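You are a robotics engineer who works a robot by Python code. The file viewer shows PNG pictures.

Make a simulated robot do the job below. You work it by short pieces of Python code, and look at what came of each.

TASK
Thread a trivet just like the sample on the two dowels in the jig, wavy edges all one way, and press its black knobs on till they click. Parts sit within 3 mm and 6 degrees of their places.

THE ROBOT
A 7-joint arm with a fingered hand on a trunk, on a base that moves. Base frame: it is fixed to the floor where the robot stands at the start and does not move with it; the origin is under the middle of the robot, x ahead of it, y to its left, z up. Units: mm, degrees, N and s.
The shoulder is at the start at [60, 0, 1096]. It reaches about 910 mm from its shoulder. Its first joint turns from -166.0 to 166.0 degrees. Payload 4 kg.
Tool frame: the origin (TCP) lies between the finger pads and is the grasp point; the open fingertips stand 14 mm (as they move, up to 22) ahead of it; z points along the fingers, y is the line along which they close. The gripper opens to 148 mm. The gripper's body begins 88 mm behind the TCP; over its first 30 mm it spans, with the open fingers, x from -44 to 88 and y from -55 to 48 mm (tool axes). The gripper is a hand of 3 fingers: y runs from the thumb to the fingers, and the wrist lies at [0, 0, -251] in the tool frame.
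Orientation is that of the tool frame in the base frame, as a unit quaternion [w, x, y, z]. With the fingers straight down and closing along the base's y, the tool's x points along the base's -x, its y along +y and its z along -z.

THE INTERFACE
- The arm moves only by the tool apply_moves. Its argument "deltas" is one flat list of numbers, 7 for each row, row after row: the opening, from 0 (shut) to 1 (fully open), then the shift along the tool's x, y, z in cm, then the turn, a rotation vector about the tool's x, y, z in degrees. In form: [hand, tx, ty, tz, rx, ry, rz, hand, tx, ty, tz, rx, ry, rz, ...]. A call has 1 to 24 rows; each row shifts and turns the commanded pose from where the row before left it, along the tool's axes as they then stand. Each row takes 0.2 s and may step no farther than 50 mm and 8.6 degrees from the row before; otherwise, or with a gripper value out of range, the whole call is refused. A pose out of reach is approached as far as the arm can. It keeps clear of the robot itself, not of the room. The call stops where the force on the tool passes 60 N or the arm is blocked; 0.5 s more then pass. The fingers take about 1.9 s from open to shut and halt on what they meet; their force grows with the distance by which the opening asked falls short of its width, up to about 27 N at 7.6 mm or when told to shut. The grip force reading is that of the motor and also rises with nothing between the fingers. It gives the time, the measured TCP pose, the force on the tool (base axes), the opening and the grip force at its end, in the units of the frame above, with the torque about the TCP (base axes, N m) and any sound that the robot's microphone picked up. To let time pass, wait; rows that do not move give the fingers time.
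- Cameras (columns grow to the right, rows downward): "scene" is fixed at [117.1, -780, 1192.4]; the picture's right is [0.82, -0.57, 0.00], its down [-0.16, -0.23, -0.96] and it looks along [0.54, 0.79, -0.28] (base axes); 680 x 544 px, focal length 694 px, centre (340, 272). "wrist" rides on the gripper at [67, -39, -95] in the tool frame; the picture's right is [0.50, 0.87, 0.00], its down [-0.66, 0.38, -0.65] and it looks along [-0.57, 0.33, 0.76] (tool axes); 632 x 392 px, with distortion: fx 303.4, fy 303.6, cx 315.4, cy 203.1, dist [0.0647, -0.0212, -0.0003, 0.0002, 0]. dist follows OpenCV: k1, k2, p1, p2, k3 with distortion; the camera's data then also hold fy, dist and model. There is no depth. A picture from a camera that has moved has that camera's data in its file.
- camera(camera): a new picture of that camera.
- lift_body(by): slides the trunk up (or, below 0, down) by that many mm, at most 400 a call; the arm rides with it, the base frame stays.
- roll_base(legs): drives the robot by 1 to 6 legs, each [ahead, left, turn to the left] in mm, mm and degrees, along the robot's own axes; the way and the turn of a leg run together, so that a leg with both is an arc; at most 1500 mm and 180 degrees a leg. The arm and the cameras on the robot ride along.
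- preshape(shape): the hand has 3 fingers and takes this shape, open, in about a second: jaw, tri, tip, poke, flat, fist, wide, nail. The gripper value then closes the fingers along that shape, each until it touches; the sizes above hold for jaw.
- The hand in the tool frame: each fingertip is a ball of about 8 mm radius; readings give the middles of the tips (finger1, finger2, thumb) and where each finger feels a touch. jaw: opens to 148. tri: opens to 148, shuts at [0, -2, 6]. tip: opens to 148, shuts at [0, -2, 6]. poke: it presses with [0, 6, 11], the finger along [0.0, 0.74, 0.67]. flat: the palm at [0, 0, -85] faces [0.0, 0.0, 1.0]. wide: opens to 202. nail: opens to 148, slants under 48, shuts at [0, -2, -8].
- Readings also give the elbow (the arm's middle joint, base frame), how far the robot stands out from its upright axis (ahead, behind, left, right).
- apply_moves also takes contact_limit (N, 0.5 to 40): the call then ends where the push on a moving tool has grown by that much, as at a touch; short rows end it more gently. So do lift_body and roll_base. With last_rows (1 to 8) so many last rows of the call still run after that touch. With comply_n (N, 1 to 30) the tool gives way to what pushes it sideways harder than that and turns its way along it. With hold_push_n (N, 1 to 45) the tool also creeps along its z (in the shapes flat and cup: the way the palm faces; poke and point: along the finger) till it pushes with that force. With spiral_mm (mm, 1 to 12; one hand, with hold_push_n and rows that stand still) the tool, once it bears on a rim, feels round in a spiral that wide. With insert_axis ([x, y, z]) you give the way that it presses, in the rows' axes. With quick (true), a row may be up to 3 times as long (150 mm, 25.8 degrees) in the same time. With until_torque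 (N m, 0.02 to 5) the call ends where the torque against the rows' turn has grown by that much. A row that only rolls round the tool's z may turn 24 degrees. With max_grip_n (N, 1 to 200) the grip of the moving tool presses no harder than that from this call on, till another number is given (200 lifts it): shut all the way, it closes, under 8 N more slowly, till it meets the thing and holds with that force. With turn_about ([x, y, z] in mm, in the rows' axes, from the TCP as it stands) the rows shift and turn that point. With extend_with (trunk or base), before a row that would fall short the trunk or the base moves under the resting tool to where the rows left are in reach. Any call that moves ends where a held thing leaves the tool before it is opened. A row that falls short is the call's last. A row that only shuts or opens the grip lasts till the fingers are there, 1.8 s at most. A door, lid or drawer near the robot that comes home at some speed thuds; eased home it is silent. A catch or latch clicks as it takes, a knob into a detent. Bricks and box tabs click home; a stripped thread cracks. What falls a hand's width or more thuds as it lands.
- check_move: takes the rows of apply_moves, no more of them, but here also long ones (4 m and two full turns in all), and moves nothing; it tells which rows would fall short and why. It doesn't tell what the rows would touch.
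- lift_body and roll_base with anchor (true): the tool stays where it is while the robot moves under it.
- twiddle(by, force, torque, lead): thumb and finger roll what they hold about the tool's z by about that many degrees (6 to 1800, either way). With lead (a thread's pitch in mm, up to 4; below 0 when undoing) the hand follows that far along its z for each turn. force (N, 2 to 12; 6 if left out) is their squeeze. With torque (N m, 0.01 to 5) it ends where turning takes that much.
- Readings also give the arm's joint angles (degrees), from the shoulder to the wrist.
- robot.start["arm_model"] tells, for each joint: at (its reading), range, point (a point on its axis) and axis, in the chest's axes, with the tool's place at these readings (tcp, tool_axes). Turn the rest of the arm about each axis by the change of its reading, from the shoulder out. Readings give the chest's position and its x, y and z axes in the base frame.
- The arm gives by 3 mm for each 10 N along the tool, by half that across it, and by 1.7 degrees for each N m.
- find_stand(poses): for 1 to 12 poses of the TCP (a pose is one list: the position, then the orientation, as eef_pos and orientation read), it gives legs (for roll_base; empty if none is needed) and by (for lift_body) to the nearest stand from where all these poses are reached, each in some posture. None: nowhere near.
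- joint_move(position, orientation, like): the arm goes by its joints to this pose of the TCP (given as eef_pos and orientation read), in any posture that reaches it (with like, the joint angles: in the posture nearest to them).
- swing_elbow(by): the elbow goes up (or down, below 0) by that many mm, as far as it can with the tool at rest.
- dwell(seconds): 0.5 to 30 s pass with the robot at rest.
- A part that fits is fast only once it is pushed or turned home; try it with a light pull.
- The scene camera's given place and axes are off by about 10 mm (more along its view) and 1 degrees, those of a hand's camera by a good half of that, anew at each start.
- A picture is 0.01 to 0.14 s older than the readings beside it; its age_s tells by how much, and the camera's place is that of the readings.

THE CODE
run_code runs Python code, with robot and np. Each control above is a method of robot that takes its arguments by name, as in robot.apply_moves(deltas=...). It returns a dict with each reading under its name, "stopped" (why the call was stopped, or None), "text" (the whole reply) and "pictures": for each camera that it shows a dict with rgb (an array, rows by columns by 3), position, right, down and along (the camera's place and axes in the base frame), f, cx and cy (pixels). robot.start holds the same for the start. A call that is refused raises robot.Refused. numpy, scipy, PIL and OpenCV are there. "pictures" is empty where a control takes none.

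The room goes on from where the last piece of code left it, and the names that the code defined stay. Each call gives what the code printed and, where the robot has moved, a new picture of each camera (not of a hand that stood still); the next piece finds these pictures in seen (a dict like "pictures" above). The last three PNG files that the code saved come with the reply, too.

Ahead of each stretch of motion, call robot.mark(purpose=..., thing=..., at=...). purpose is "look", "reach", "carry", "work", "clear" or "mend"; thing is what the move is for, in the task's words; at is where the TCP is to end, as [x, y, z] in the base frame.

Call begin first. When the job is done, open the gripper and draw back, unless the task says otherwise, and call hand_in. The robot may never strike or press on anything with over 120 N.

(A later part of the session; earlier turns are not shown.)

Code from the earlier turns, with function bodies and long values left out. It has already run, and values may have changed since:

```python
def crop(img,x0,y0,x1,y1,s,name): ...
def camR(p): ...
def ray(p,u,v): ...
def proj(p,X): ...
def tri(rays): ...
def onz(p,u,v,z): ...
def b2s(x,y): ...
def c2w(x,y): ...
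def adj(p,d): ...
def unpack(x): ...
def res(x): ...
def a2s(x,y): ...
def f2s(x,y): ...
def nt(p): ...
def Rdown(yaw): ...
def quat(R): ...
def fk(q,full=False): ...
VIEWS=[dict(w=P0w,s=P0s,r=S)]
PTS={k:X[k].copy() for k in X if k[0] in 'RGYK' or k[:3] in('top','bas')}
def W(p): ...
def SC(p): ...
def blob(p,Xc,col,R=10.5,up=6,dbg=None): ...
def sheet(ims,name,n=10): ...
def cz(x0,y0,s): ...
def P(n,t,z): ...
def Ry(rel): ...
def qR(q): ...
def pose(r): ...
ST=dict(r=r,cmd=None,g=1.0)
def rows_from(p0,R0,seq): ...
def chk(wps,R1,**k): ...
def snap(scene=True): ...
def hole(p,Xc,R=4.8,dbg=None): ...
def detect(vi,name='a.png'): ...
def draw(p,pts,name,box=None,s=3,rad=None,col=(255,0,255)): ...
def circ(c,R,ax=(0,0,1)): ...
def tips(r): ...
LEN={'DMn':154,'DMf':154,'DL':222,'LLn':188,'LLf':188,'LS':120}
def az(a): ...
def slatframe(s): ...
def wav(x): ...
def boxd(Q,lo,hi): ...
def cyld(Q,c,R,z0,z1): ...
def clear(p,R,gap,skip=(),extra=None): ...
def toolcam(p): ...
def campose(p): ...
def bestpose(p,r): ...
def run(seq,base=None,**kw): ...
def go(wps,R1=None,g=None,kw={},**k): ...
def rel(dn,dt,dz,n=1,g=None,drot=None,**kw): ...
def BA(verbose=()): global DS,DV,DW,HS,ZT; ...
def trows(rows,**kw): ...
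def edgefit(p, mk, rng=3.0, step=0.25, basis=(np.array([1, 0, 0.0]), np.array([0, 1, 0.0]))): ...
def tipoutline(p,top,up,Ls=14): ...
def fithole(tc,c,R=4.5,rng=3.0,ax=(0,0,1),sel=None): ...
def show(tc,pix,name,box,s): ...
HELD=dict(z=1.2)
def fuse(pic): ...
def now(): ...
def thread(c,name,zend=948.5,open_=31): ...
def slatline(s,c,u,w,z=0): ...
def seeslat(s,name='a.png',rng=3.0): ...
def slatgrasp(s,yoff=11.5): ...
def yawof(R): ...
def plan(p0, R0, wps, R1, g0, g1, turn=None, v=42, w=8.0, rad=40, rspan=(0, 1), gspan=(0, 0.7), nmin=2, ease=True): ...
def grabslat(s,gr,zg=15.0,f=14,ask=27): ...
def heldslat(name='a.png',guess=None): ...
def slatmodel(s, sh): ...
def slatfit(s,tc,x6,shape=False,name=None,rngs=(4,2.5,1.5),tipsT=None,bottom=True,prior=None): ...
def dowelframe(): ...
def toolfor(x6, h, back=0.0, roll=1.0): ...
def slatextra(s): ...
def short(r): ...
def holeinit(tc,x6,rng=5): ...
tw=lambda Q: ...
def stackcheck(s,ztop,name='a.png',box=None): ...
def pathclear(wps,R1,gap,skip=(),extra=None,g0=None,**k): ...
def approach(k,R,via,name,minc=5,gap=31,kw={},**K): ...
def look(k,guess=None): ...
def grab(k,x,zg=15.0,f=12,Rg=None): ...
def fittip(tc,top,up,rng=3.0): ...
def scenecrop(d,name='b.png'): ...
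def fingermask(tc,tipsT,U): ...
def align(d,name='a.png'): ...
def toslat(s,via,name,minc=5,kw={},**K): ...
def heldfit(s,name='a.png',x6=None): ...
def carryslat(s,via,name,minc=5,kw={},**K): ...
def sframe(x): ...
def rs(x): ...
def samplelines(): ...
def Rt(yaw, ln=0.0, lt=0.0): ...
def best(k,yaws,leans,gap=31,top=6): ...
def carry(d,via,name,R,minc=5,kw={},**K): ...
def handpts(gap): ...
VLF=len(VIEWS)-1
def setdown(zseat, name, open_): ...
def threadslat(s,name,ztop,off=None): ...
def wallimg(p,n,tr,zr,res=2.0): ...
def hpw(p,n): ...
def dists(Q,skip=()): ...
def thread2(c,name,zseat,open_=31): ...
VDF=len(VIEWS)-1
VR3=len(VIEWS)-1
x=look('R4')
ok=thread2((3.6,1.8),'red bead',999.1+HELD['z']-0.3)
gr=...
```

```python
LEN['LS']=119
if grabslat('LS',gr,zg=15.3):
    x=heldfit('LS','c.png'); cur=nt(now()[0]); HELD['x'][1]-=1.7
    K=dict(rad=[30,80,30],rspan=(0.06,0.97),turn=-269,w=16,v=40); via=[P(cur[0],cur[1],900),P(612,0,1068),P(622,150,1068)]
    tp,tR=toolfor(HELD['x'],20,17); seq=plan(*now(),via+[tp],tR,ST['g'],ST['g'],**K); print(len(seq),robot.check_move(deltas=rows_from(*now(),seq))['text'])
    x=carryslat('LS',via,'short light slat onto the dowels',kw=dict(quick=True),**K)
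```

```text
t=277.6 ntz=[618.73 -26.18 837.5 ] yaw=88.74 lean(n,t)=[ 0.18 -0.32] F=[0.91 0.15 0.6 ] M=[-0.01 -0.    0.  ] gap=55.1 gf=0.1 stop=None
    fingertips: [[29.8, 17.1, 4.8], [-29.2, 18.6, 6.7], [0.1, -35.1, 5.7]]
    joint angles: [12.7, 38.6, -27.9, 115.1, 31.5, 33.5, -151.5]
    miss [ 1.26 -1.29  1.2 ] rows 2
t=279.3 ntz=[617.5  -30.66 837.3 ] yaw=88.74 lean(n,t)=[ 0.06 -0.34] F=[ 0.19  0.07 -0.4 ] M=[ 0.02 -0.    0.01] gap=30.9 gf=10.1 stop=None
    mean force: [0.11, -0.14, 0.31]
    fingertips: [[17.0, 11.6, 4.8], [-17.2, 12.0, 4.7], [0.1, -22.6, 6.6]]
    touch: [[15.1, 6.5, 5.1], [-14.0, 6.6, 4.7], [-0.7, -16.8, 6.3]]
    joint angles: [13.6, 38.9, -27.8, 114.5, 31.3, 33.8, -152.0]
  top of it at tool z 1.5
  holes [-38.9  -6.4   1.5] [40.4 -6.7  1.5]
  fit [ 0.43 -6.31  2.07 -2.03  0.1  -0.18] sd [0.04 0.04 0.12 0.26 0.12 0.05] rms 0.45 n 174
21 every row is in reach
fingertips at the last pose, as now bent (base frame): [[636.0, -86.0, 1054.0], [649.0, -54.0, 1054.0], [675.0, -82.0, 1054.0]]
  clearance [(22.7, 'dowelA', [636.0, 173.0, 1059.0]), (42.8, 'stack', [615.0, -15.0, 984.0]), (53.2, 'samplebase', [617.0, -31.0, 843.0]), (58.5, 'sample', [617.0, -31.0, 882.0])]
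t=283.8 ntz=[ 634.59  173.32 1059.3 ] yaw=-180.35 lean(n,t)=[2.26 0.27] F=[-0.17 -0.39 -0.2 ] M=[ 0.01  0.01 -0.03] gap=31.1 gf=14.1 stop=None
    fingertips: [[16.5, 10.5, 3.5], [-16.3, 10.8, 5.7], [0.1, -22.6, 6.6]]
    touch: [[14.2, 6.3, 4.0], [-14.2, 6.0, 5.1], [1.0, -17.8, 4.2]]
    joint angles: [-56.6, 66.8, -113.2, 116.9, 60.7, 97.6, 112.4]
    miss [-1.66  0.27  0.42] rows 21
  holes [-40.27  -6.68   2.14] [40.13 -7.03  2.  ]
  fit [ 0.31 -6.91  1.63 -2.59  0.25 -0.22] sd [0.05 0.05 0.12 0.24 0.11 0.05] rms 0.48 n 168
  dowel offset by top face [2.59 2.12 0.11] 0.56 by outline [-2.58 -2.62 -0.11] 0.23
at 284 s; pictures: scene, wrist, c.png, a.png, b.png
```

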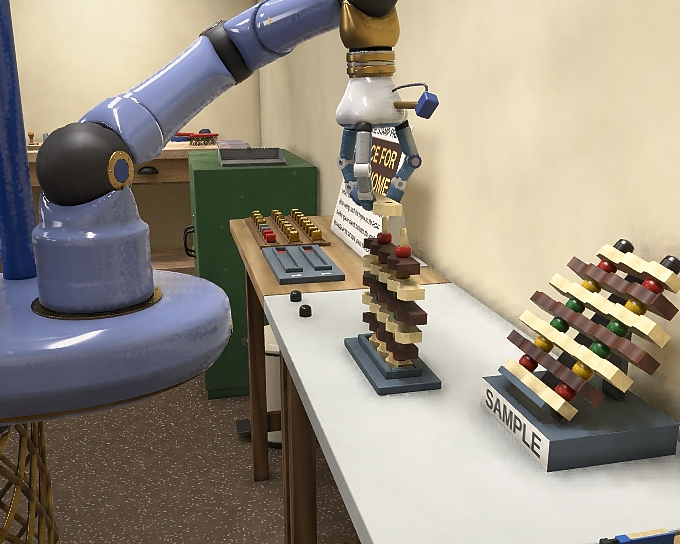

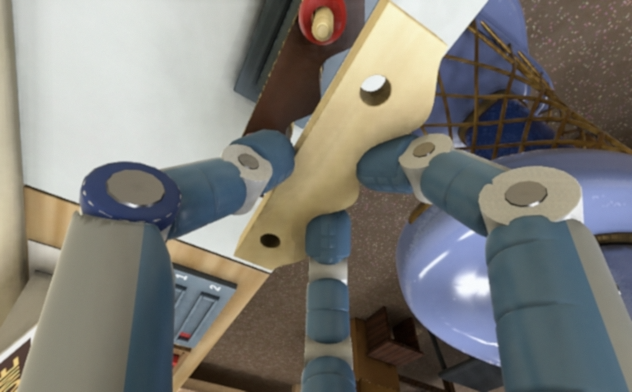

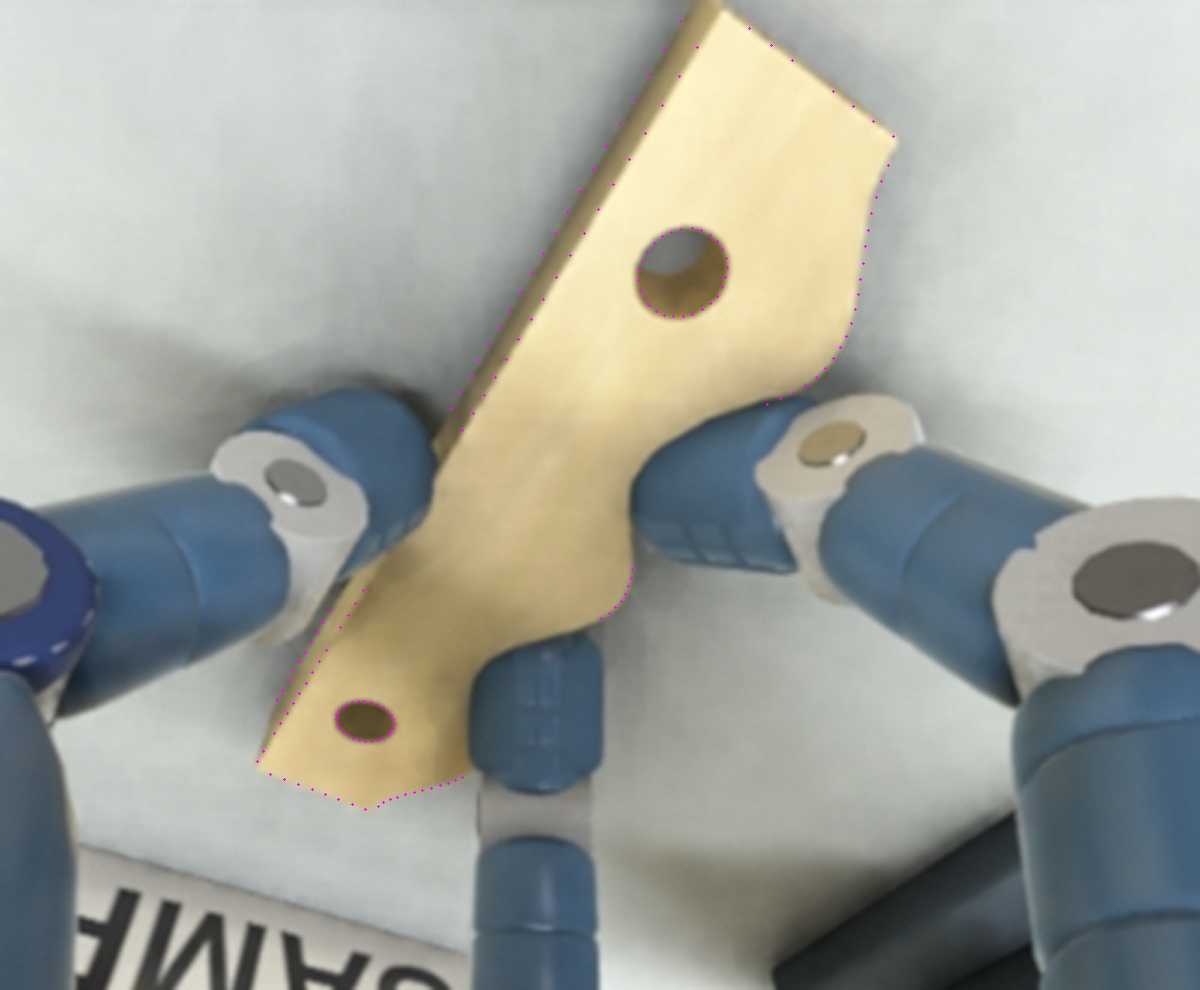

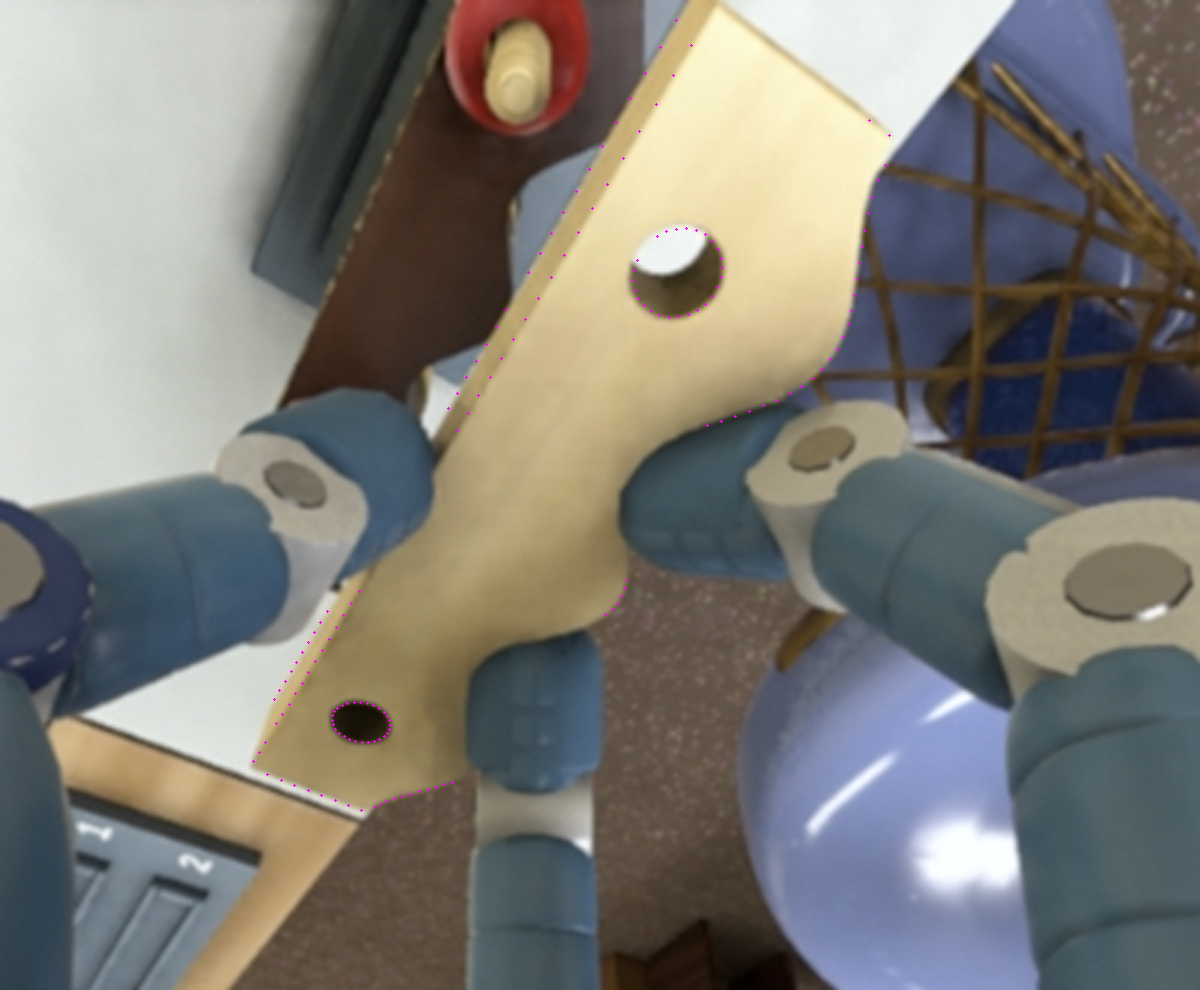

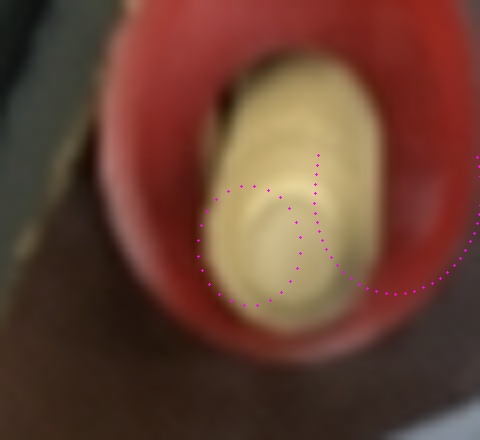

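```python
print('elbow',nt(np.array(ST['r']['elbow'])))
p,R=now(); tc=toolcam(ST['pic']); top=R.T@(PTS['topA']-p); up=R.T@np.array([0,0,1.])
f,s_=fithole(tc,top,R=2.4,ax=up); uv=proj(tc,f)[0]+[5.0,0.1]; off=R@(onz(tc,*uv,top[2])-top); print(nt(off))
if np.linalg.norm(off)<2.5:
    ok=threadslat('LS','short light slat',1012.9,off=off*0.8); print(ok)
    stackcheck('LS',1012.9,'b.png')
```

```text
elbow [ 473.85  455.81 1244.6 ]
[0.96 1.2  0.04]
t=284.7 ntz=[ 654.53  172.97 1042.8 ] yaw=-180.77 lean(n,t)=[2.67 0.26] F=[ 0.11 -0.28 -0.2 ] M=[ 0.   -0.01  0.  ] gap=31.1 gf=14.3 stop=None
    fingertips: [[16.5, 10.5, 3.5], [-16.3, 10.8, 5.7], [0.1, -22.6, 6.6]]
    touch: [[14.2, 6.4, 4.3], [-14.1, 5.9, 4.7], [0.1, -18.5, 5.2]]
    joint angles: [-55.0, 67.8, -109.9, 115.0, 63.8, 96.2, 114.5]
    miss [-0.59 -1.   -0.15] rows 3
  holes [-39.79  -6.85   1.8 ] [40.31 -7.27  1.47]
  fit [ 0.48 -7.04  1.27 -1.64  0.53 -0.24] sd [0.06 0.05 0.13 0.24 0.12 0.05] rms 0.52 n 163
  left to correct [0.09 0.94 0.06] 0.05
t=286.0 ntz=[ 655.39  173.52 1023.5 ] yaw=-180.70 lean(n,t)=[2.7  0.11] F=[-0.59 -0.13 -0.6 ] M=[-0.03 -0.01 -0.03] gap=31.4 gf=13.9 stop=None
    fingertips: [[16.5, 10.5, 3.5], [-16.3, 10.8, 5.7], [-0.7, -22.7, 5.8]]
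    touch: [[14.6, 6.3, 3.8], [-13.6, 6.4, 5.2], [-0.1, -18.7, 4.9]]
    joint angles: [-55.4, 69.0, -107.8, 117.0, 65.7, 94.2, 114.0]
    miss [0.77 0.1  0.87] rows 3
t=286.6 ntz=[ 654.68  173.14 1018.9 ] yaw=-180.70 lean(n,t)=[2.7  0.11] F=[-0.32 -0.02 -0.2 ] M=[-0.02  0.01 -0.01] gap=31.4 gf=14.0 stop=None
    fingertips: [[16.5, 10.5, 3.5], [-16.3, 10.8, 5.7], [-0.7, -22.7, 5.8]]
    touch: [[15.4, 5.7, 4.2], [-13.6, 6.5, 4.6], [-0.4, -18.4, 5.3]]
    joint angles: [-55.4, 69.2, -107.2, 117.6, 66.1, 93.7, 113.8]
    miss [-0.73 -0.38 -0.27] rows 1
t=287.8 ntz=[ 654.44  174.01 1014.7 ] yaw=-180.70 lean(n,t)=[2.7  0.11] F=[ 0.02 -0.32  1.5 ] M=[0. 0. 0.] gap=31.8 gf=13.9 stop=stopped in row 3: the force on the tool changed by as much as was asked; the commanded pose now lies on the row's line, as far along as the tool got
    fingertips: [[16.5, 10.5, 3.5], [-16.3, 10.8, 5.7], [-0.7, -22.7, 5.8]]
    touch: [[15.6, 5.4, 3.5], [-14.8, 6.5, 5.1], [-0.7, -17.7, 5.1]]
    joint angles: [-55.3, 69.8, -107.3, 117.8, 66.5, 93.9, 113.5]
    stopped in row 3: the force on the tool changed by as much as was asked; the commanded pose now lies on the row's line, as far along as the tool got
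    miss [-0.4   0.5   4.03] rows 3
  touch at 1013.9 expected 1014.2
t=289.2 ntz=[ 654.63  174.08 1014.2 ] yaw=-180.70 lean(n,t)=[2.7  0.11] F=[-0.74  0.24  0.1 ] M=[-0.01 -0.03  0.04] gap=50.0 gf=0.1 stop=None
    mean force: [-0.09, 0.05, 0.58]
    fingertips: [[28.2, 17.0, 6.1], [-28.1, 16.2, 5.7], [0.1, -33.1, 6.1]]
    joint angles: [-55.3, 69.8, -107.2, 117.8, 66.6, 93.9, 113.5]
True
at 289 s; pictures: scene, wrist, a.png, b.png
```

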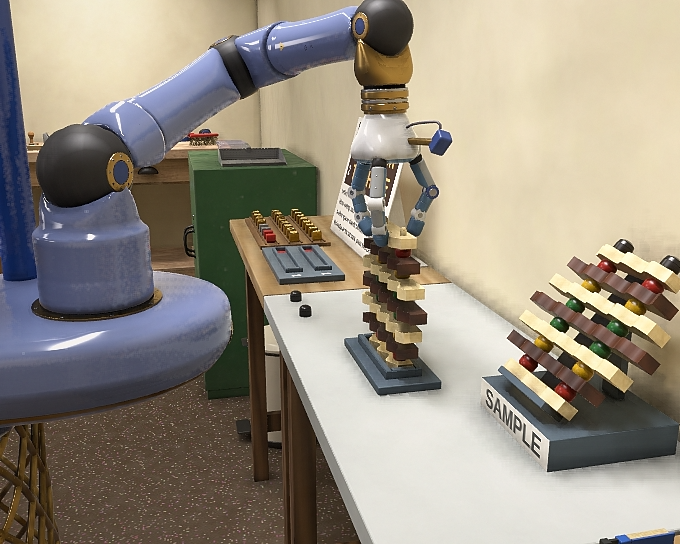

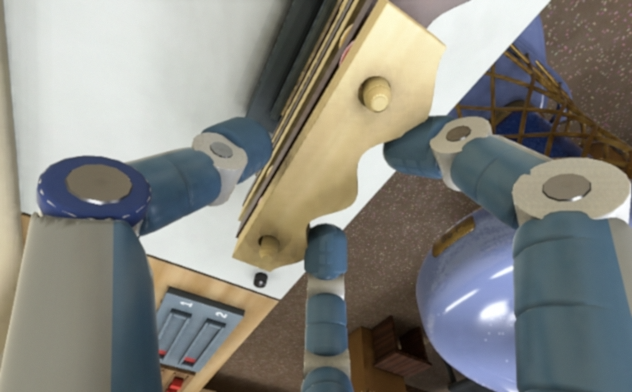

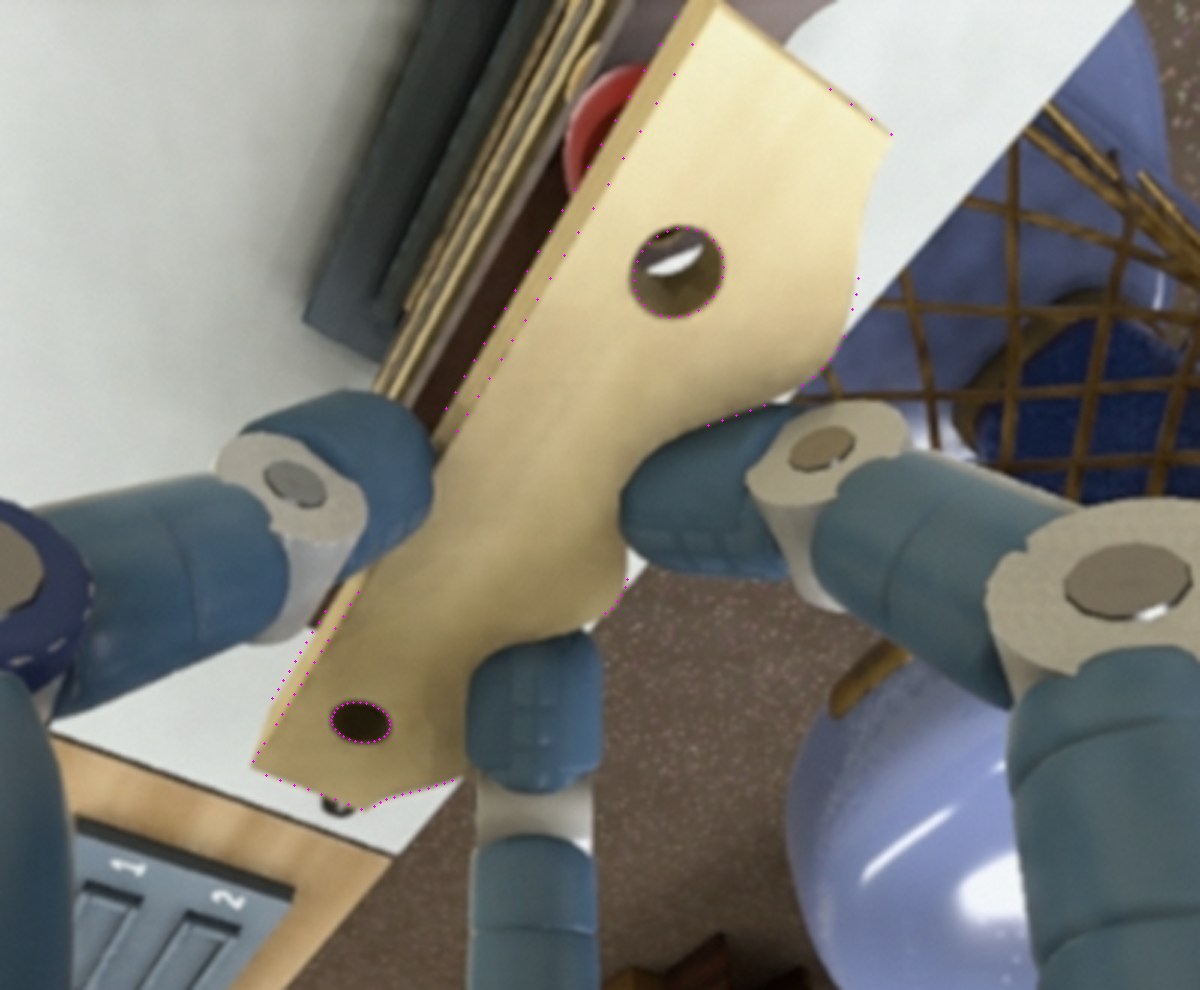

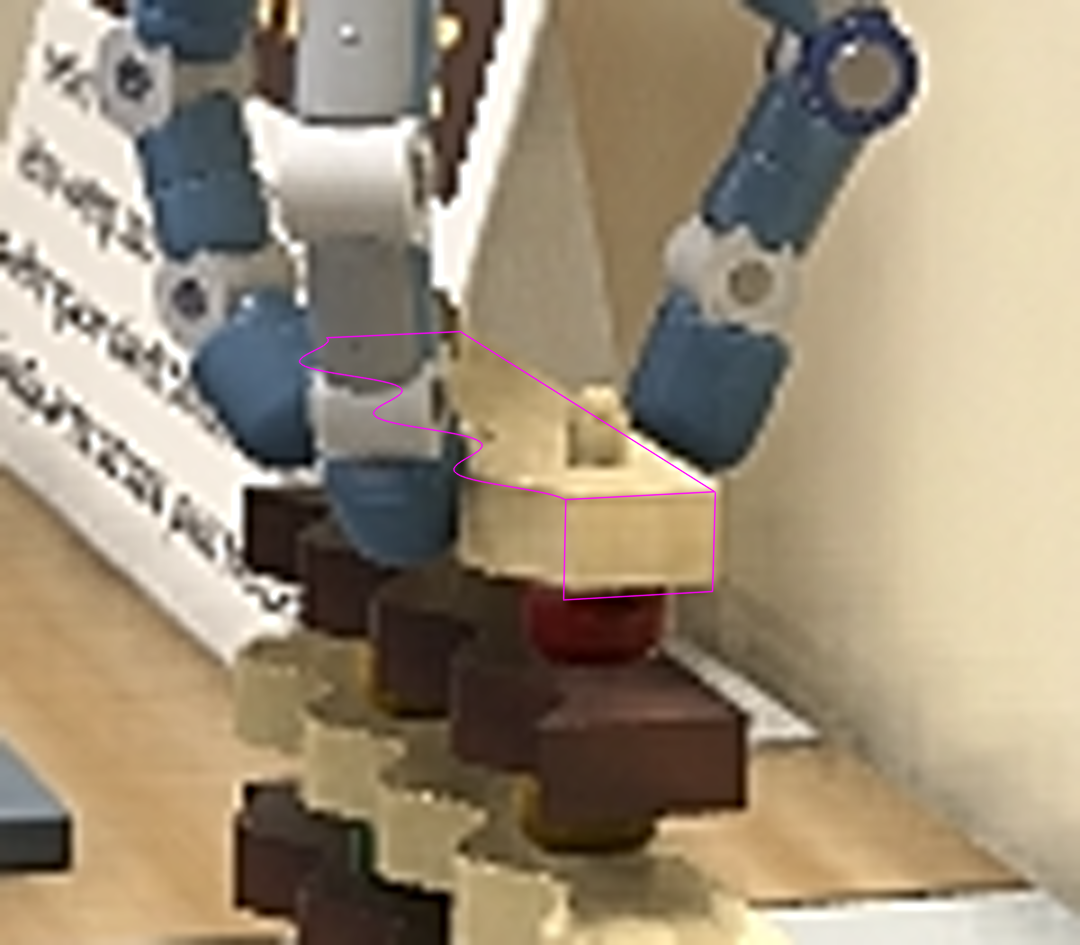

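```python
import inspect
print(PTS.keys()); print(PTS['K1'], nt(PTS['K1']), nt(PTS['K2']))
print(VIEWS.keys() if hasattr(VIEWS,'keys') else len(VIEWS))
```

```text
dict_keys(['R1', 'R2', 'G1', 'G2', 'Y1', 'K1', 'K2', 'Y4', 'Y3', 'R4', 'Y2', 'topA', 'topB', 'baseA', 'baseB', 'G3', 'G4', 'R3', 'DMn0', 'DMn1', 'DL0', 'DL1', 'LLn0', 'LLn1', 'LS0', 'LS1', 'LLf0', 'DMf0', 'DMf1', 'LLf1', 'R1b', 'R1c', 'oldDMn0', 'oldDMn1'])
[694.38 165.87 828.88] [583.84 410.86 828.88] [582.09 497.87 828.91]
19
at 289 s; pictures: none, as the robot has not moved
```

```python
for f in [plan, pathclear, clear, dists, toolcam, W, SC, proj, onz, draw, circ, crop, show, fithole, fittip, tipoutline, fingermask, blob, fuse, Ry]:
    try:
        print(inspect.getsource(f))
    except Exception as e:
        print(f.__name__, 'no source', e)
print(VR3,VDF,VLF)
from PIL import Image
sp=robot.camera(camera='scene')['pictures']['scene']
Image.fromarray(sp['rgb']).resize((1360,1088),Image.LANCZOS).save('a.png')
p,R=now(); Image.fromarray(ST['pic']['rgb']).resize((1264,784),Image.LANCZOS).save('b.png')
Image.fromarray(VIEWS[VR3]['rgb'] if 'rgb' in VIEWS[VR3] else VIEWS[VR3][0]['rgb']).resize((1264,784),Image.LANCZOS).save('c.png')
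```

```text
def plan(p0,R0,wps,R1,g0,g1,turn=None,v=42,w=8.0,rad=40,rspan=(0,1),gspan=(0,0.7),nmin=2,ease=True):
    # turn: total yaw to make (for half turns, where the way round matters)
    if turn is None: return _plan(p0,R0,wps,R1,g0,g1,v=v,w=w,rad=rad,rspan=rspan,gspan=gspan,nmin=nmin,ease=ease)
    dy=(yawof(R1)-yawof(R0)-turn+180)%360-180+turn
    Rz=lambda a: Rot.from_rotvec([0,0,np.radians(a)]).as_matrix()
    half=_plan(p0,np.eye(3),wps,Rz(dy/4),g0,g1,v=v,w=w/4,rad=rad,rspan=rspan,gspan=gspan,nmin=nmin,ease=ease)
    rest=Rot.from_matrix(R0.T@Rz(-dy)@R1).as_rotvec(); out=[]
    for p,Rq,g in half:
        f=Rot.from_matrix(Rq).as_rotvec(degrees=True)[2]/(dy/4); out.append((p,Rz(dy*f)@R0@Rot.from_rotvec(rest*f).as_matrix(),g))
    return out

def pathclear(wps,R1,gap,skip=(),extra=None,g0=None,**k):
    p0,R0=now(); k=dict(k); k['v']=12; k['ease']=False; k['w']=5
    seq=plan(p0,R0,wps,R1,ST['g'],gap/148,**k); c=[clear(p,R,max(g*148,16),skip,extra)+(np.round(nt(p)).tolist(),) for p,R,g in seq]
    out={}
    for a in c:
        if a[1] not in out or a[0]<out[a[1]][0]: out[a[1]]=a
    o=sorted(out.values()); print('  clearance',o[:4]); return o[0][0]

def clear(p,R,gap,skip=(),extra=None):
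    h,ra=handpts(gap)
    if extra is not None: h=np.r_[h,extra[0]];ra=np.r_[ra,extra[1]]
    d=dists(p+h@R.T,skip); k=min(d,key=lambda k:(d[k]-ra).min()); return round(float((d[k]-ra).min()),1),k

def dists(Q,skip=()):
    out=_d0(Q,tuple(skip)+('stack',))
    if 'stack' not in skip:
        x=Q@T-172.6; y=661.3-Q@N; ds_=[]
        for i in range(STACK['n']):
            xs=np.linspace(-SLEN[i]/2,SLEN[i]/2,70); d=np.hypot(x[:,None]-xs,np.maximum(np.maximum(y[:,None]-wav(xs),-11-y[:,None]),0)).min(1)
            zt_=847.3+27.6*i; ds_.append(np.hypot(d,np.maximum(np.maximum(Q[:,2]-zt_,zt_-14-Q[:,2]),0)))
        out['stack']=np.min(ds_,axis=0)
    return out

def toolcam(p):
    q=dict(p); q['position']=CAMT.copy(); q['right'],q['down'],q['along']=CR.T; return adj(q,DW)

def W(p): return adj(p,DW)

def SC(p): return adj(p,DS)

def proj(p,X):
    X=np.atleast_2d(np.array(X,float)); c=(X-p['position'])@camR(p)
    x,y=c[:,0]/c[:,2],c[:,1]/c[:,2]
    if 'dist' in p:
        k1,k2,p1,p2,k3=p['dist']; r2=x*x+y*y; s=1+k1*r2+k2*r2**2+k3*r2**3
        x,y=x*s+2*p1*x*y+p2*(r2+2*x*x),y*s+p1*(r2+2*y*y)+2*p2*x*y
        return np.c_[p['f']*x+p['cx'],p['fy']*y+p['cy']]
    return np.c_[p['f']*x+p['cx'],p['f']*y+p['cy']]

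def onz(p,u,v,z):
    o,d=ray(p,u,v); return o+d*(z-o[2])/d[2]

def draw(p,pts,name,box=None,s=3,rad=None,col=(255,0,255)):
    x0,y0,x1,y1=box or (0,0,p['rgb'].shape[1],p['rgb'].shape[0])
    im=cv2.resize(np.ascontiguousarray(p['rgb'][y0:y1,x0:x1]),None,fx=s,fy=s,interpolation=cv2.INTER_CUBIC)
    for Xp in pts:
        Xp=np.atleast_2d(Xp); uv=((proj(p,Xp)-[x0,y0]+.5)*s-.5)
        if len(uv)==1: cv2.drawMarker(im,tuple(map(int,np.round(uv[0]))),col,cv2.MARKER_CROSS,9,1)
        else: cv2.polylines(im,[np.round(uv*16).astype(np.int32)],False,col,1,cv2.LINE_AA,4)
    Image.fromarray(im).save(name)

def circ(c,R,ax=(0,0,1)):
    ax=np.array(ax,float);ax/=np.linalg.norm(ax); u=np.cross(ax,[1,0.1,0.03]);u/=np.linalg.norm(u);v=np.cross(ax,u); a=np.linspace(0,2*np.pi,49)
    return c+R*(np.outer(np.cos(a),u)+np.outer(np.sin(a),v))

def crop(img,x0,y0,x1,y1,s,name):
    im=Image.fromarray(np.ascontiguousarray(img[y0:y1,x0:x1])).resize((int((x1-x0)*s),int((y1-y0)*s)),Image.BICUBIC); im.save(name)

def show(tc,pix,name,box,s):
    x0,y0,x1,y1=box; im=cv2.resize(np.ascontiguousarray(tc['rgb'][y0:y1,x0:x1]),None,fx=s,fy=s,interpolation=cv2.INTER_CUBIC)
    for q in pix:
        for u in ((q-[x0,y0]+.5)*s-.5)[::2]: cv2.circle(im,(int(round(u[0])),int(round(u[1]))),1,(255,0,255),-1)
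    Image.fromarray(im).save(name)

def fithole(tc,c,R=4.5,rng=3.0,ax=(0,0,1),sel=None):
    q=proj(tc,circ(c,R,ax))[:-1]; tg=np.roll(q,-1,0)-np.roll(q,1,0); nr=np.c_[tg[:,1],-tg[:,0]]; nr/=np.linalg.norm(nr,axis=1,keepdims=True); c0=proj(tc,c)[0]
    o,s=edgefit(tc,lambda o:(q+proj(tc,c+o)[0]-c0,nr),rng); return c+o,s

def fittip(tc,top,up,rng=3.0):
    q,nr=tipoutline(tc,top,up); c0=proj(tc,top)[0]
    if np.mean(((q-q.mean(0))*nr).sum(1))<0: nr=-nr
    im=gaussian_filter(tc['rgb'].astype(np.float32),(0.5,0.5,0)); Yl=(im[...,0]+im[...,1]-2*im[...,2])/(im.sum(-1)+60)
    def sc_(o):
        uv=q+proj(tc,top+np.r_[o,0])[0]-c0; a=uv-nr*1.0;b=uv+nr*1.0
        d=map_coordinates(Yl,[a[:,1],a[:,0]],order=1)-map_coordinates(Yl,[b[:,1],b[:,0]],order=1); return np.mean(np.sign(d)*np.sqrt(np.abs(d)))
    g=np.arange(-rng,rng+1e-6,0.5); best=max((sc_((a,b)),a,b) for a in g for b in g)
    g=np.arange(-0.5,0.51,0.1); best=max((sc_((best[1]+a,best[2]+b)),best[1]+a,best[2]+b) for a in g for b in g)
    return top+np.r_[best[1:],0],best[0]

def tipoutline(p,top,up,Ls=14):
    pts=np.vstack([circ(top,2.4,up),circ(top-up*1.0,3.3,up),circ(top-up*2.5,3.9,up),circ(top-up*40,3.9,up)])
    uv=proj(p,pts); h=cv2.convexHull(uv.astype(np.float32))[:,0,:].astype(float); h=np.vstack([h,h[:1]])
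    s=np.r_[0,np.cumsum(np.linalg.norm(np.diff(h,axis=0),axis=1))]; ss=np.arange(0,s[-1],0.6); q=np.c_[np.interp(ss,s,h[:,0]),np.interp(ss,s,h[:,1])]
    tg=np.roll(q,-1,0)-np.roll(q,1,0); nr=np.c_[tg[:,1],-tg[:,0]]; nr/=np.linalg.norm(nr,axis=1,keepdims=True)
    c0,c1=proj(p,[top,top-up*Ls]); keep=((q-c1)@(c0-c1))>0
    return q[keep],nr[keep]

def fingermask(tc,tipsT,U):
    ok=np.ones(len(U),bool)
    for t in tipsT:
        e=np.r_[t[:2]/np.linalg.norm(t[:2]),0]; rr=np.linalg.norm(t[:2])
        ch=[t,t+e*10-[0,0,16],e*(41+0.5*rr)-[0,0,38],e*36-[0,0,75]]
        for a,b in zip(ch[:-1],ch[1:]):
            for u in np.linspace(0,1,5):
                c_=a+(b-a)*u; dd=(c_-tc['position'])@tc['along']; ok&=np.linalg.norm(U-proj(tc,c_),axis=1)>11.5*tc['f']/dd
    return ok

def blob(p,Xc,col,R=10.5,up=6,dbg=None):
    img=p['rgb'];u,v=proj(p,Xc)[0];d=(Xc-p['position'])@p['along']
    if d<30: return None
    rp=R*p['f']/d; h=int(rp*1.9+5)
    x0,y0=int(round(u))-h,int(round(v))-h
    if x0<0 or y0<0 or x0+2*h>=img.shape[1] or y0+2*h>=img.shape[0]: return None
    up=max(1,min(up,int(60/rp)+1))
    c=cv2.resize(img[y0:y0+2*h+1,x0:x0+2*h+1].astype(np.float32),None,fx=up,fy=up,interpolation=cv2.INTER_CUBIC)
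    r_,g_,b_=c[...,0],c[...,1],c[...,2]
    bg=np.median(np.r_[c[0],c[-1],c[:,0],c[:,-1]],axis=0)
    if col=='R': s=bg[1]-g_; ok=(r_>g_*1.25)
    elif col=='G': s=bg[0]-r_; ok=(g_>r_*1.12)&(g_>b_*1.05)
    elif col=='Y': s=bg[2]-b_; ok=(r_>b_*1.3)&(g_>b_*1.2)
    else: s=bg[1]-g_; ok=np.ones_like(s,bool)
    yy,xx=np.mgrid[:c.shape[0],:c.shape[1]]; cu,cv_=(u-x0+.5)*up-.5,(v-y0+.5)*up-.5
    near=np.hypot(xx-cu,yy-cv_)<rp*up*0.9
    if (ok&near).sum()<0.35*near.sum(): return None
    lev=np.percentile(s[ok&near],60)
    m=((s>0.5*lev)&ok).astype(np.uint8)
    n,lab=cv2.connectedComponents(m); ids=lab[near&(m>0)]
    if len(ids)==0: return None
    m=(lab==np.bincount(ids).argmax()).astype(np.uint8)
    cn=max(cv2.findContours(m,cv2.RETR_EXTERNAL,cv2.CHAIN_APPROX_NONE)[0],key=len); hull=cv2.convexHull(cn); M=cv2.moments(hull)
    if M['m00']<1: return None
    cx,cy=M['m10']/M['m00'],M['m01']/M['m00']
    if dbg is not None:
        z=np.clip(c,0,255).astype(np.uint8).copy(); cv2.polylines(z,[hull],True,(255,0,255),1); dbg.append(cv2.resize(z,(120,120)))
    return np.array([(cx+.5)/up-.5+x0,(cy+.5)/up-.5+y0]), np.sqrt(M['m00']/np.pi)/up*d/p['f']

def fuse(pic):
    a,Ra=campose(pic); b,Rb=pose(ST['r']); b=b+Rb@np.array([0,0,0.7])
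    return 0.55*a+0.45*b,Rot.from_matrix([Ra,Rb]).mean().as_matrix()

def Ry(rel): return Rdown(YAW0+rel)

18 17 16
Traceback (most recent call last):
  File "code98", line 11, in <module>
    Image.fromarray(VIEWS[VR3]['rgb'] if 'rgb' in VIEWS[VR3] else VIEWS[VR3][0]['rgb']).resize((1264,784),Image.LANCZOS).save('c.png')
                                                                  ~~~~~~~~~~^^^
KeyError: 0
at 289 s; pictures: a.png, b.png
```

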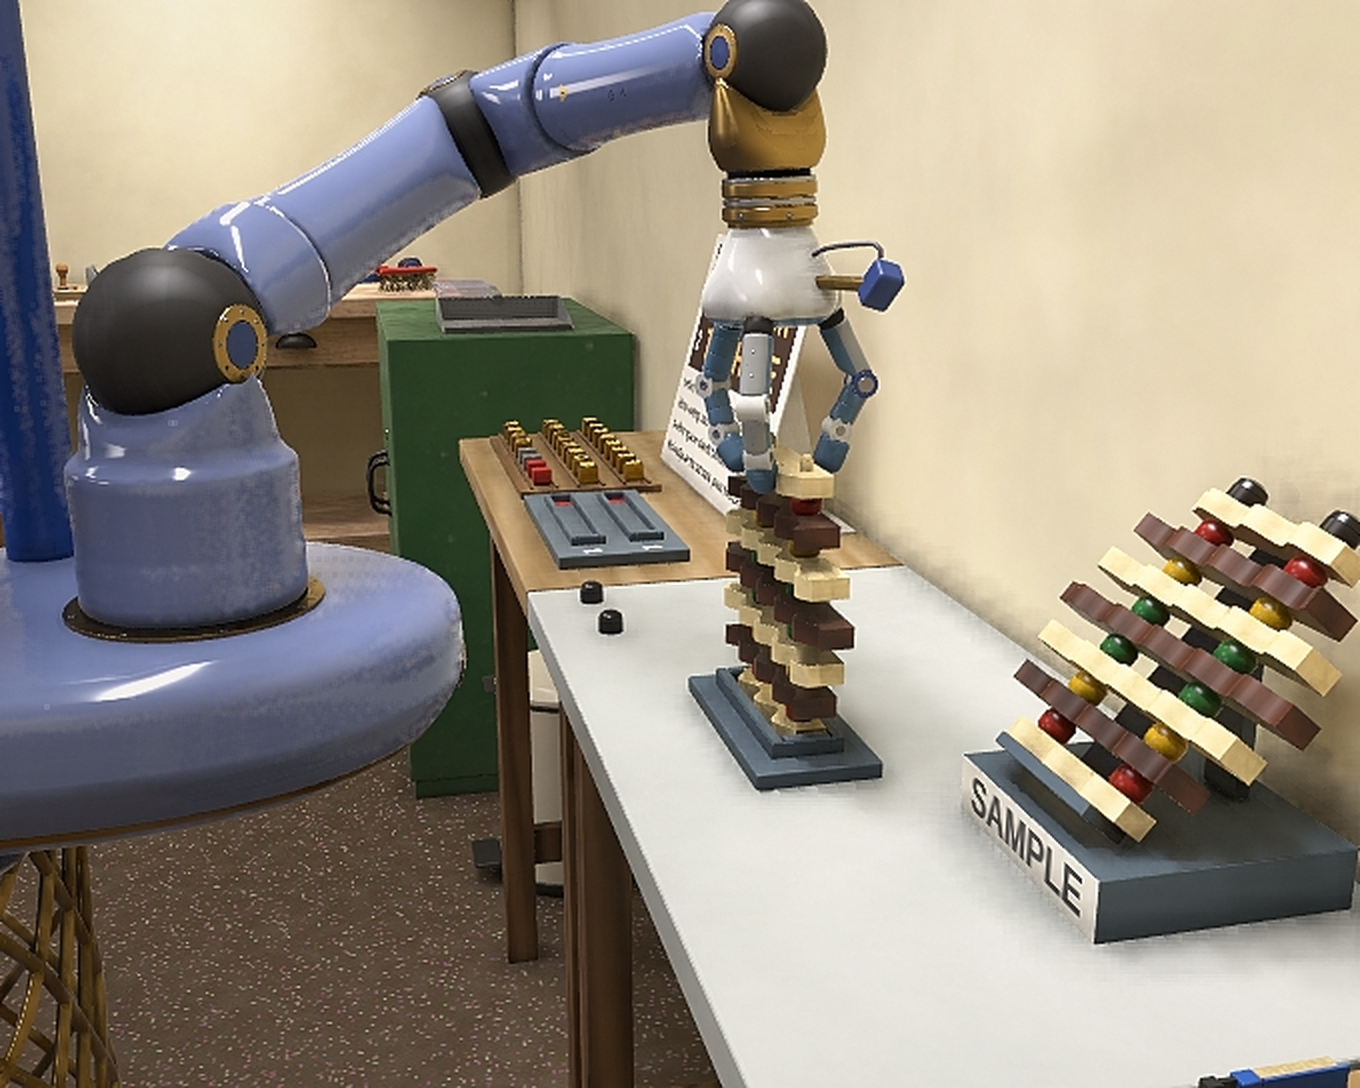

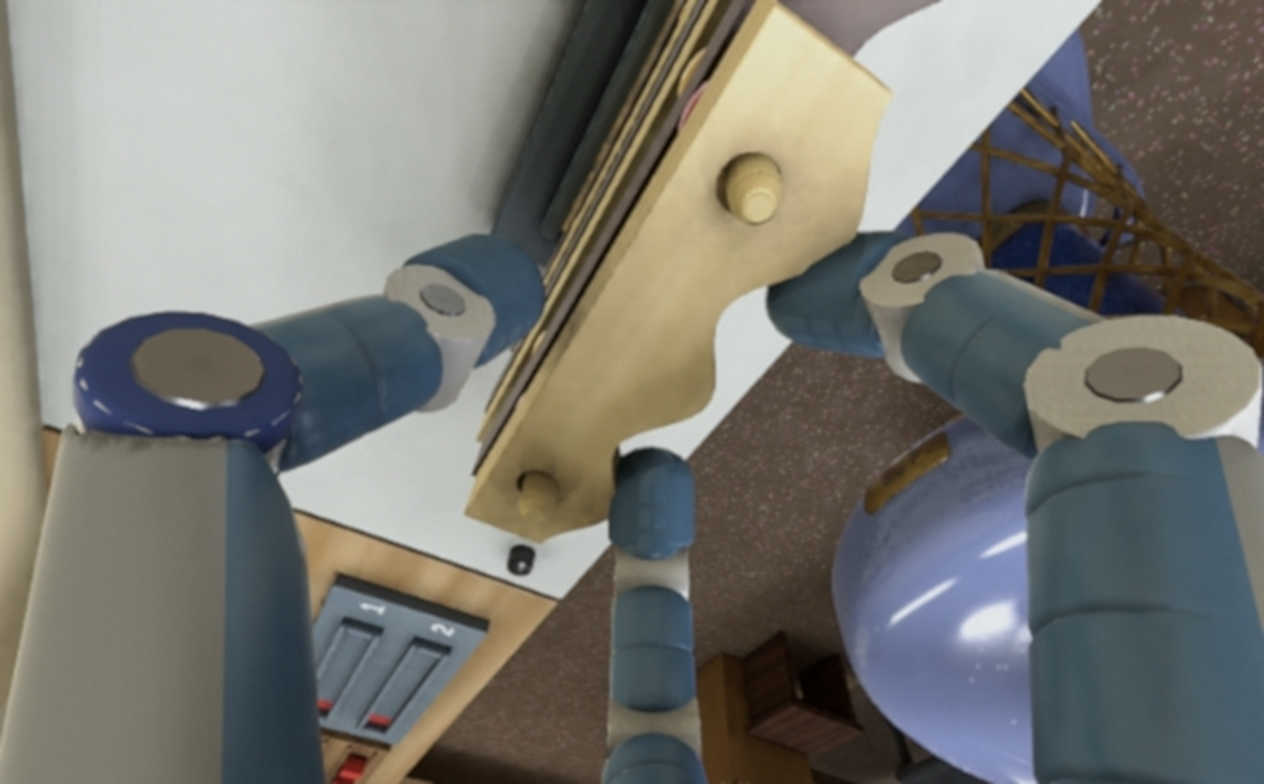

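```python
print(type(VIEWS[VR3]), VIEWS[VR3].keys())
V=VIEWS[VR3]
for k in V:
    print(k,type(V[k]))
crop(sp['rgb'],590,225,680,300,10,'a.png')
crop(sp['rgb'],280,282,322,324,20,'b.png')
```

```text
<class 'dict'> dict_keys(['w', 's', 'r'])
w <class 'dict'>
s <class 'dict'>
r <class 'dict'>
at 289 s; pictures: a.png, b.png
```

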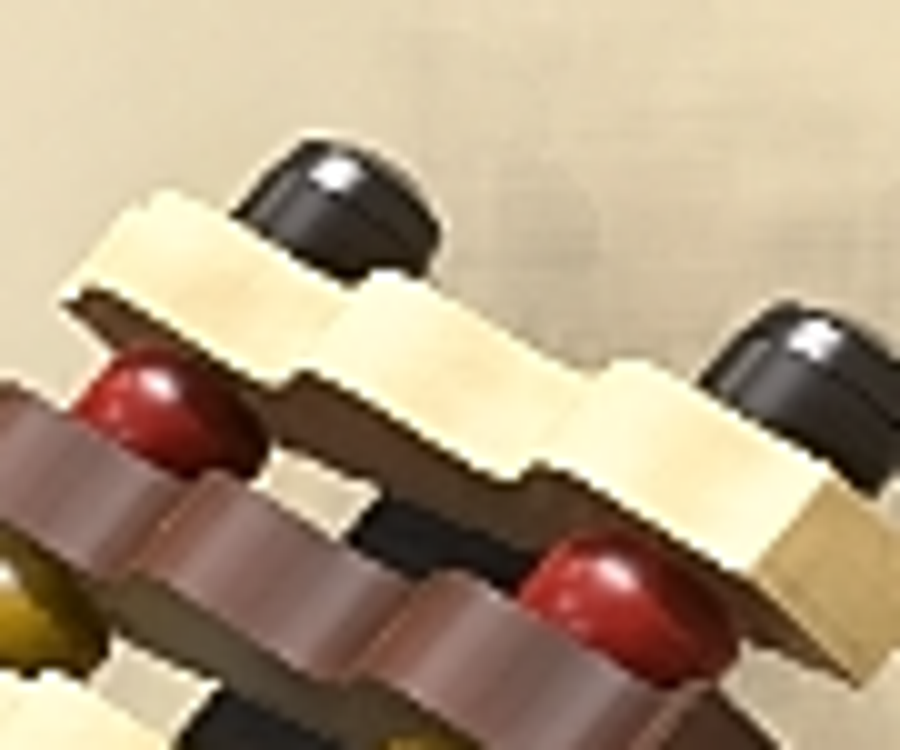

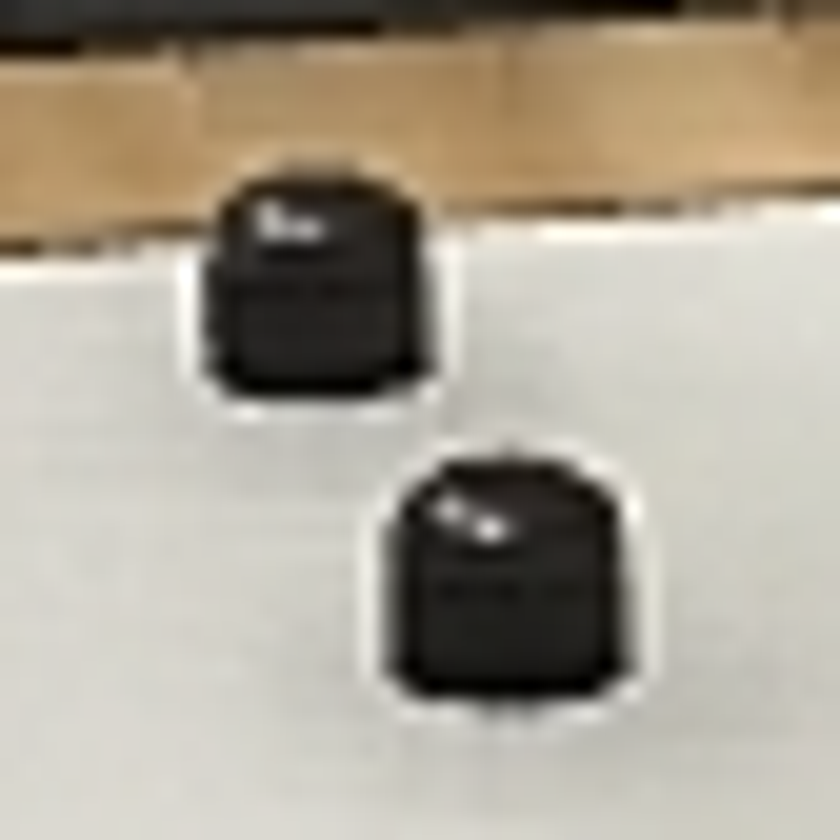

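```python
w=W(VIEWS[VR3]['w']); print(nt(w['position']))
for k in ['K1','K2']:
    uv=proj(w,PTS[k])[0]; print(k,uv,(PTS[k]-w['position'])@w['along'])
u,v=proj(w,PTS['K1'])[0]
box=(max(0,int(u)-40),max(0,int(v)-40),min(632,int(u)+40),min(392,int(v)+40))
im=w['rgb'][box[1]:box[3],box[0]:box[2]].astype(np.float32)/255
Image.fromarray((np.clip(im**0.55,0,1)*255).astype(np.uint8)).resize(((box[2]-box[0])*10,(box[3]-box[1])*10),Image.BICUBIC).save('a.png')
Image.fromarray(w['rgb']).resize((1264,784),Image.LANCZOS).save('b.png')
for i,V in VIEWS.items() if hasattr(VIEWS,'items') else enumerate(VIEWS):
    w_=W(V['w'])
    for k in ['K1','K2']:
        d=(PTS[k]-w_['position'])@w_['along']; uv=proj(w_,PTS[k])[0]
        if d>0 and 0<uv[0]<632 and 0<uv[1]<392: print(i,k,round(d),np.round(uv), np.round(nt(w_['position']-PTS[k])))
```

```text
[669.45 374.04 947.39]
K1 [96.54 78.02] 117.46751878115741
K2 [-160.71  -81.94] 82.09742324783147
0 K1 719 [367. 297.] [-302. -574.  400.]
0 K2 762 [387. 312.] [-300. -661.  400.]
1 K1 540 [494. 212.] [-163. -450.  401.]
1 K2 567 [529. 229.] [-161. -537.  400.]
11 K1 280 [164. 353.] [  27. -315.  121.]
11 K2 330 [146. 385.] [  29. -402.  121.]
12 K1 447 [273. 221.] [  93. -302.  322.]
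12 K2 496 [250. 254.] [  94. -389.  322.]
13 K1 367 [275. 291.] [ 103. -303.  215.]
13 K2 417 [249. 324.] [ 105. -390.  215.]
14 K1 347 [144. 113.] [ 154. -193.  325.]
14 K2 348 [ 64. 113.] [ 156. -280.  325.]
15 K1 320 [329. 384.] [ 266. -230.  119.]
16 K1 257 [317. 337.] [217. 129. 121.]
16 K2 229 [216. 308.] [218.  42. 121.]
17 K1 210 [222. 287.] [185.  55. 120.]
17 K2 178 [ 78. 238.] [187. -33. 120.]
18 K1 117 [97. 78.] [ 86. -37. 119.]
at 289 s; pictures: a.png, b.png
```

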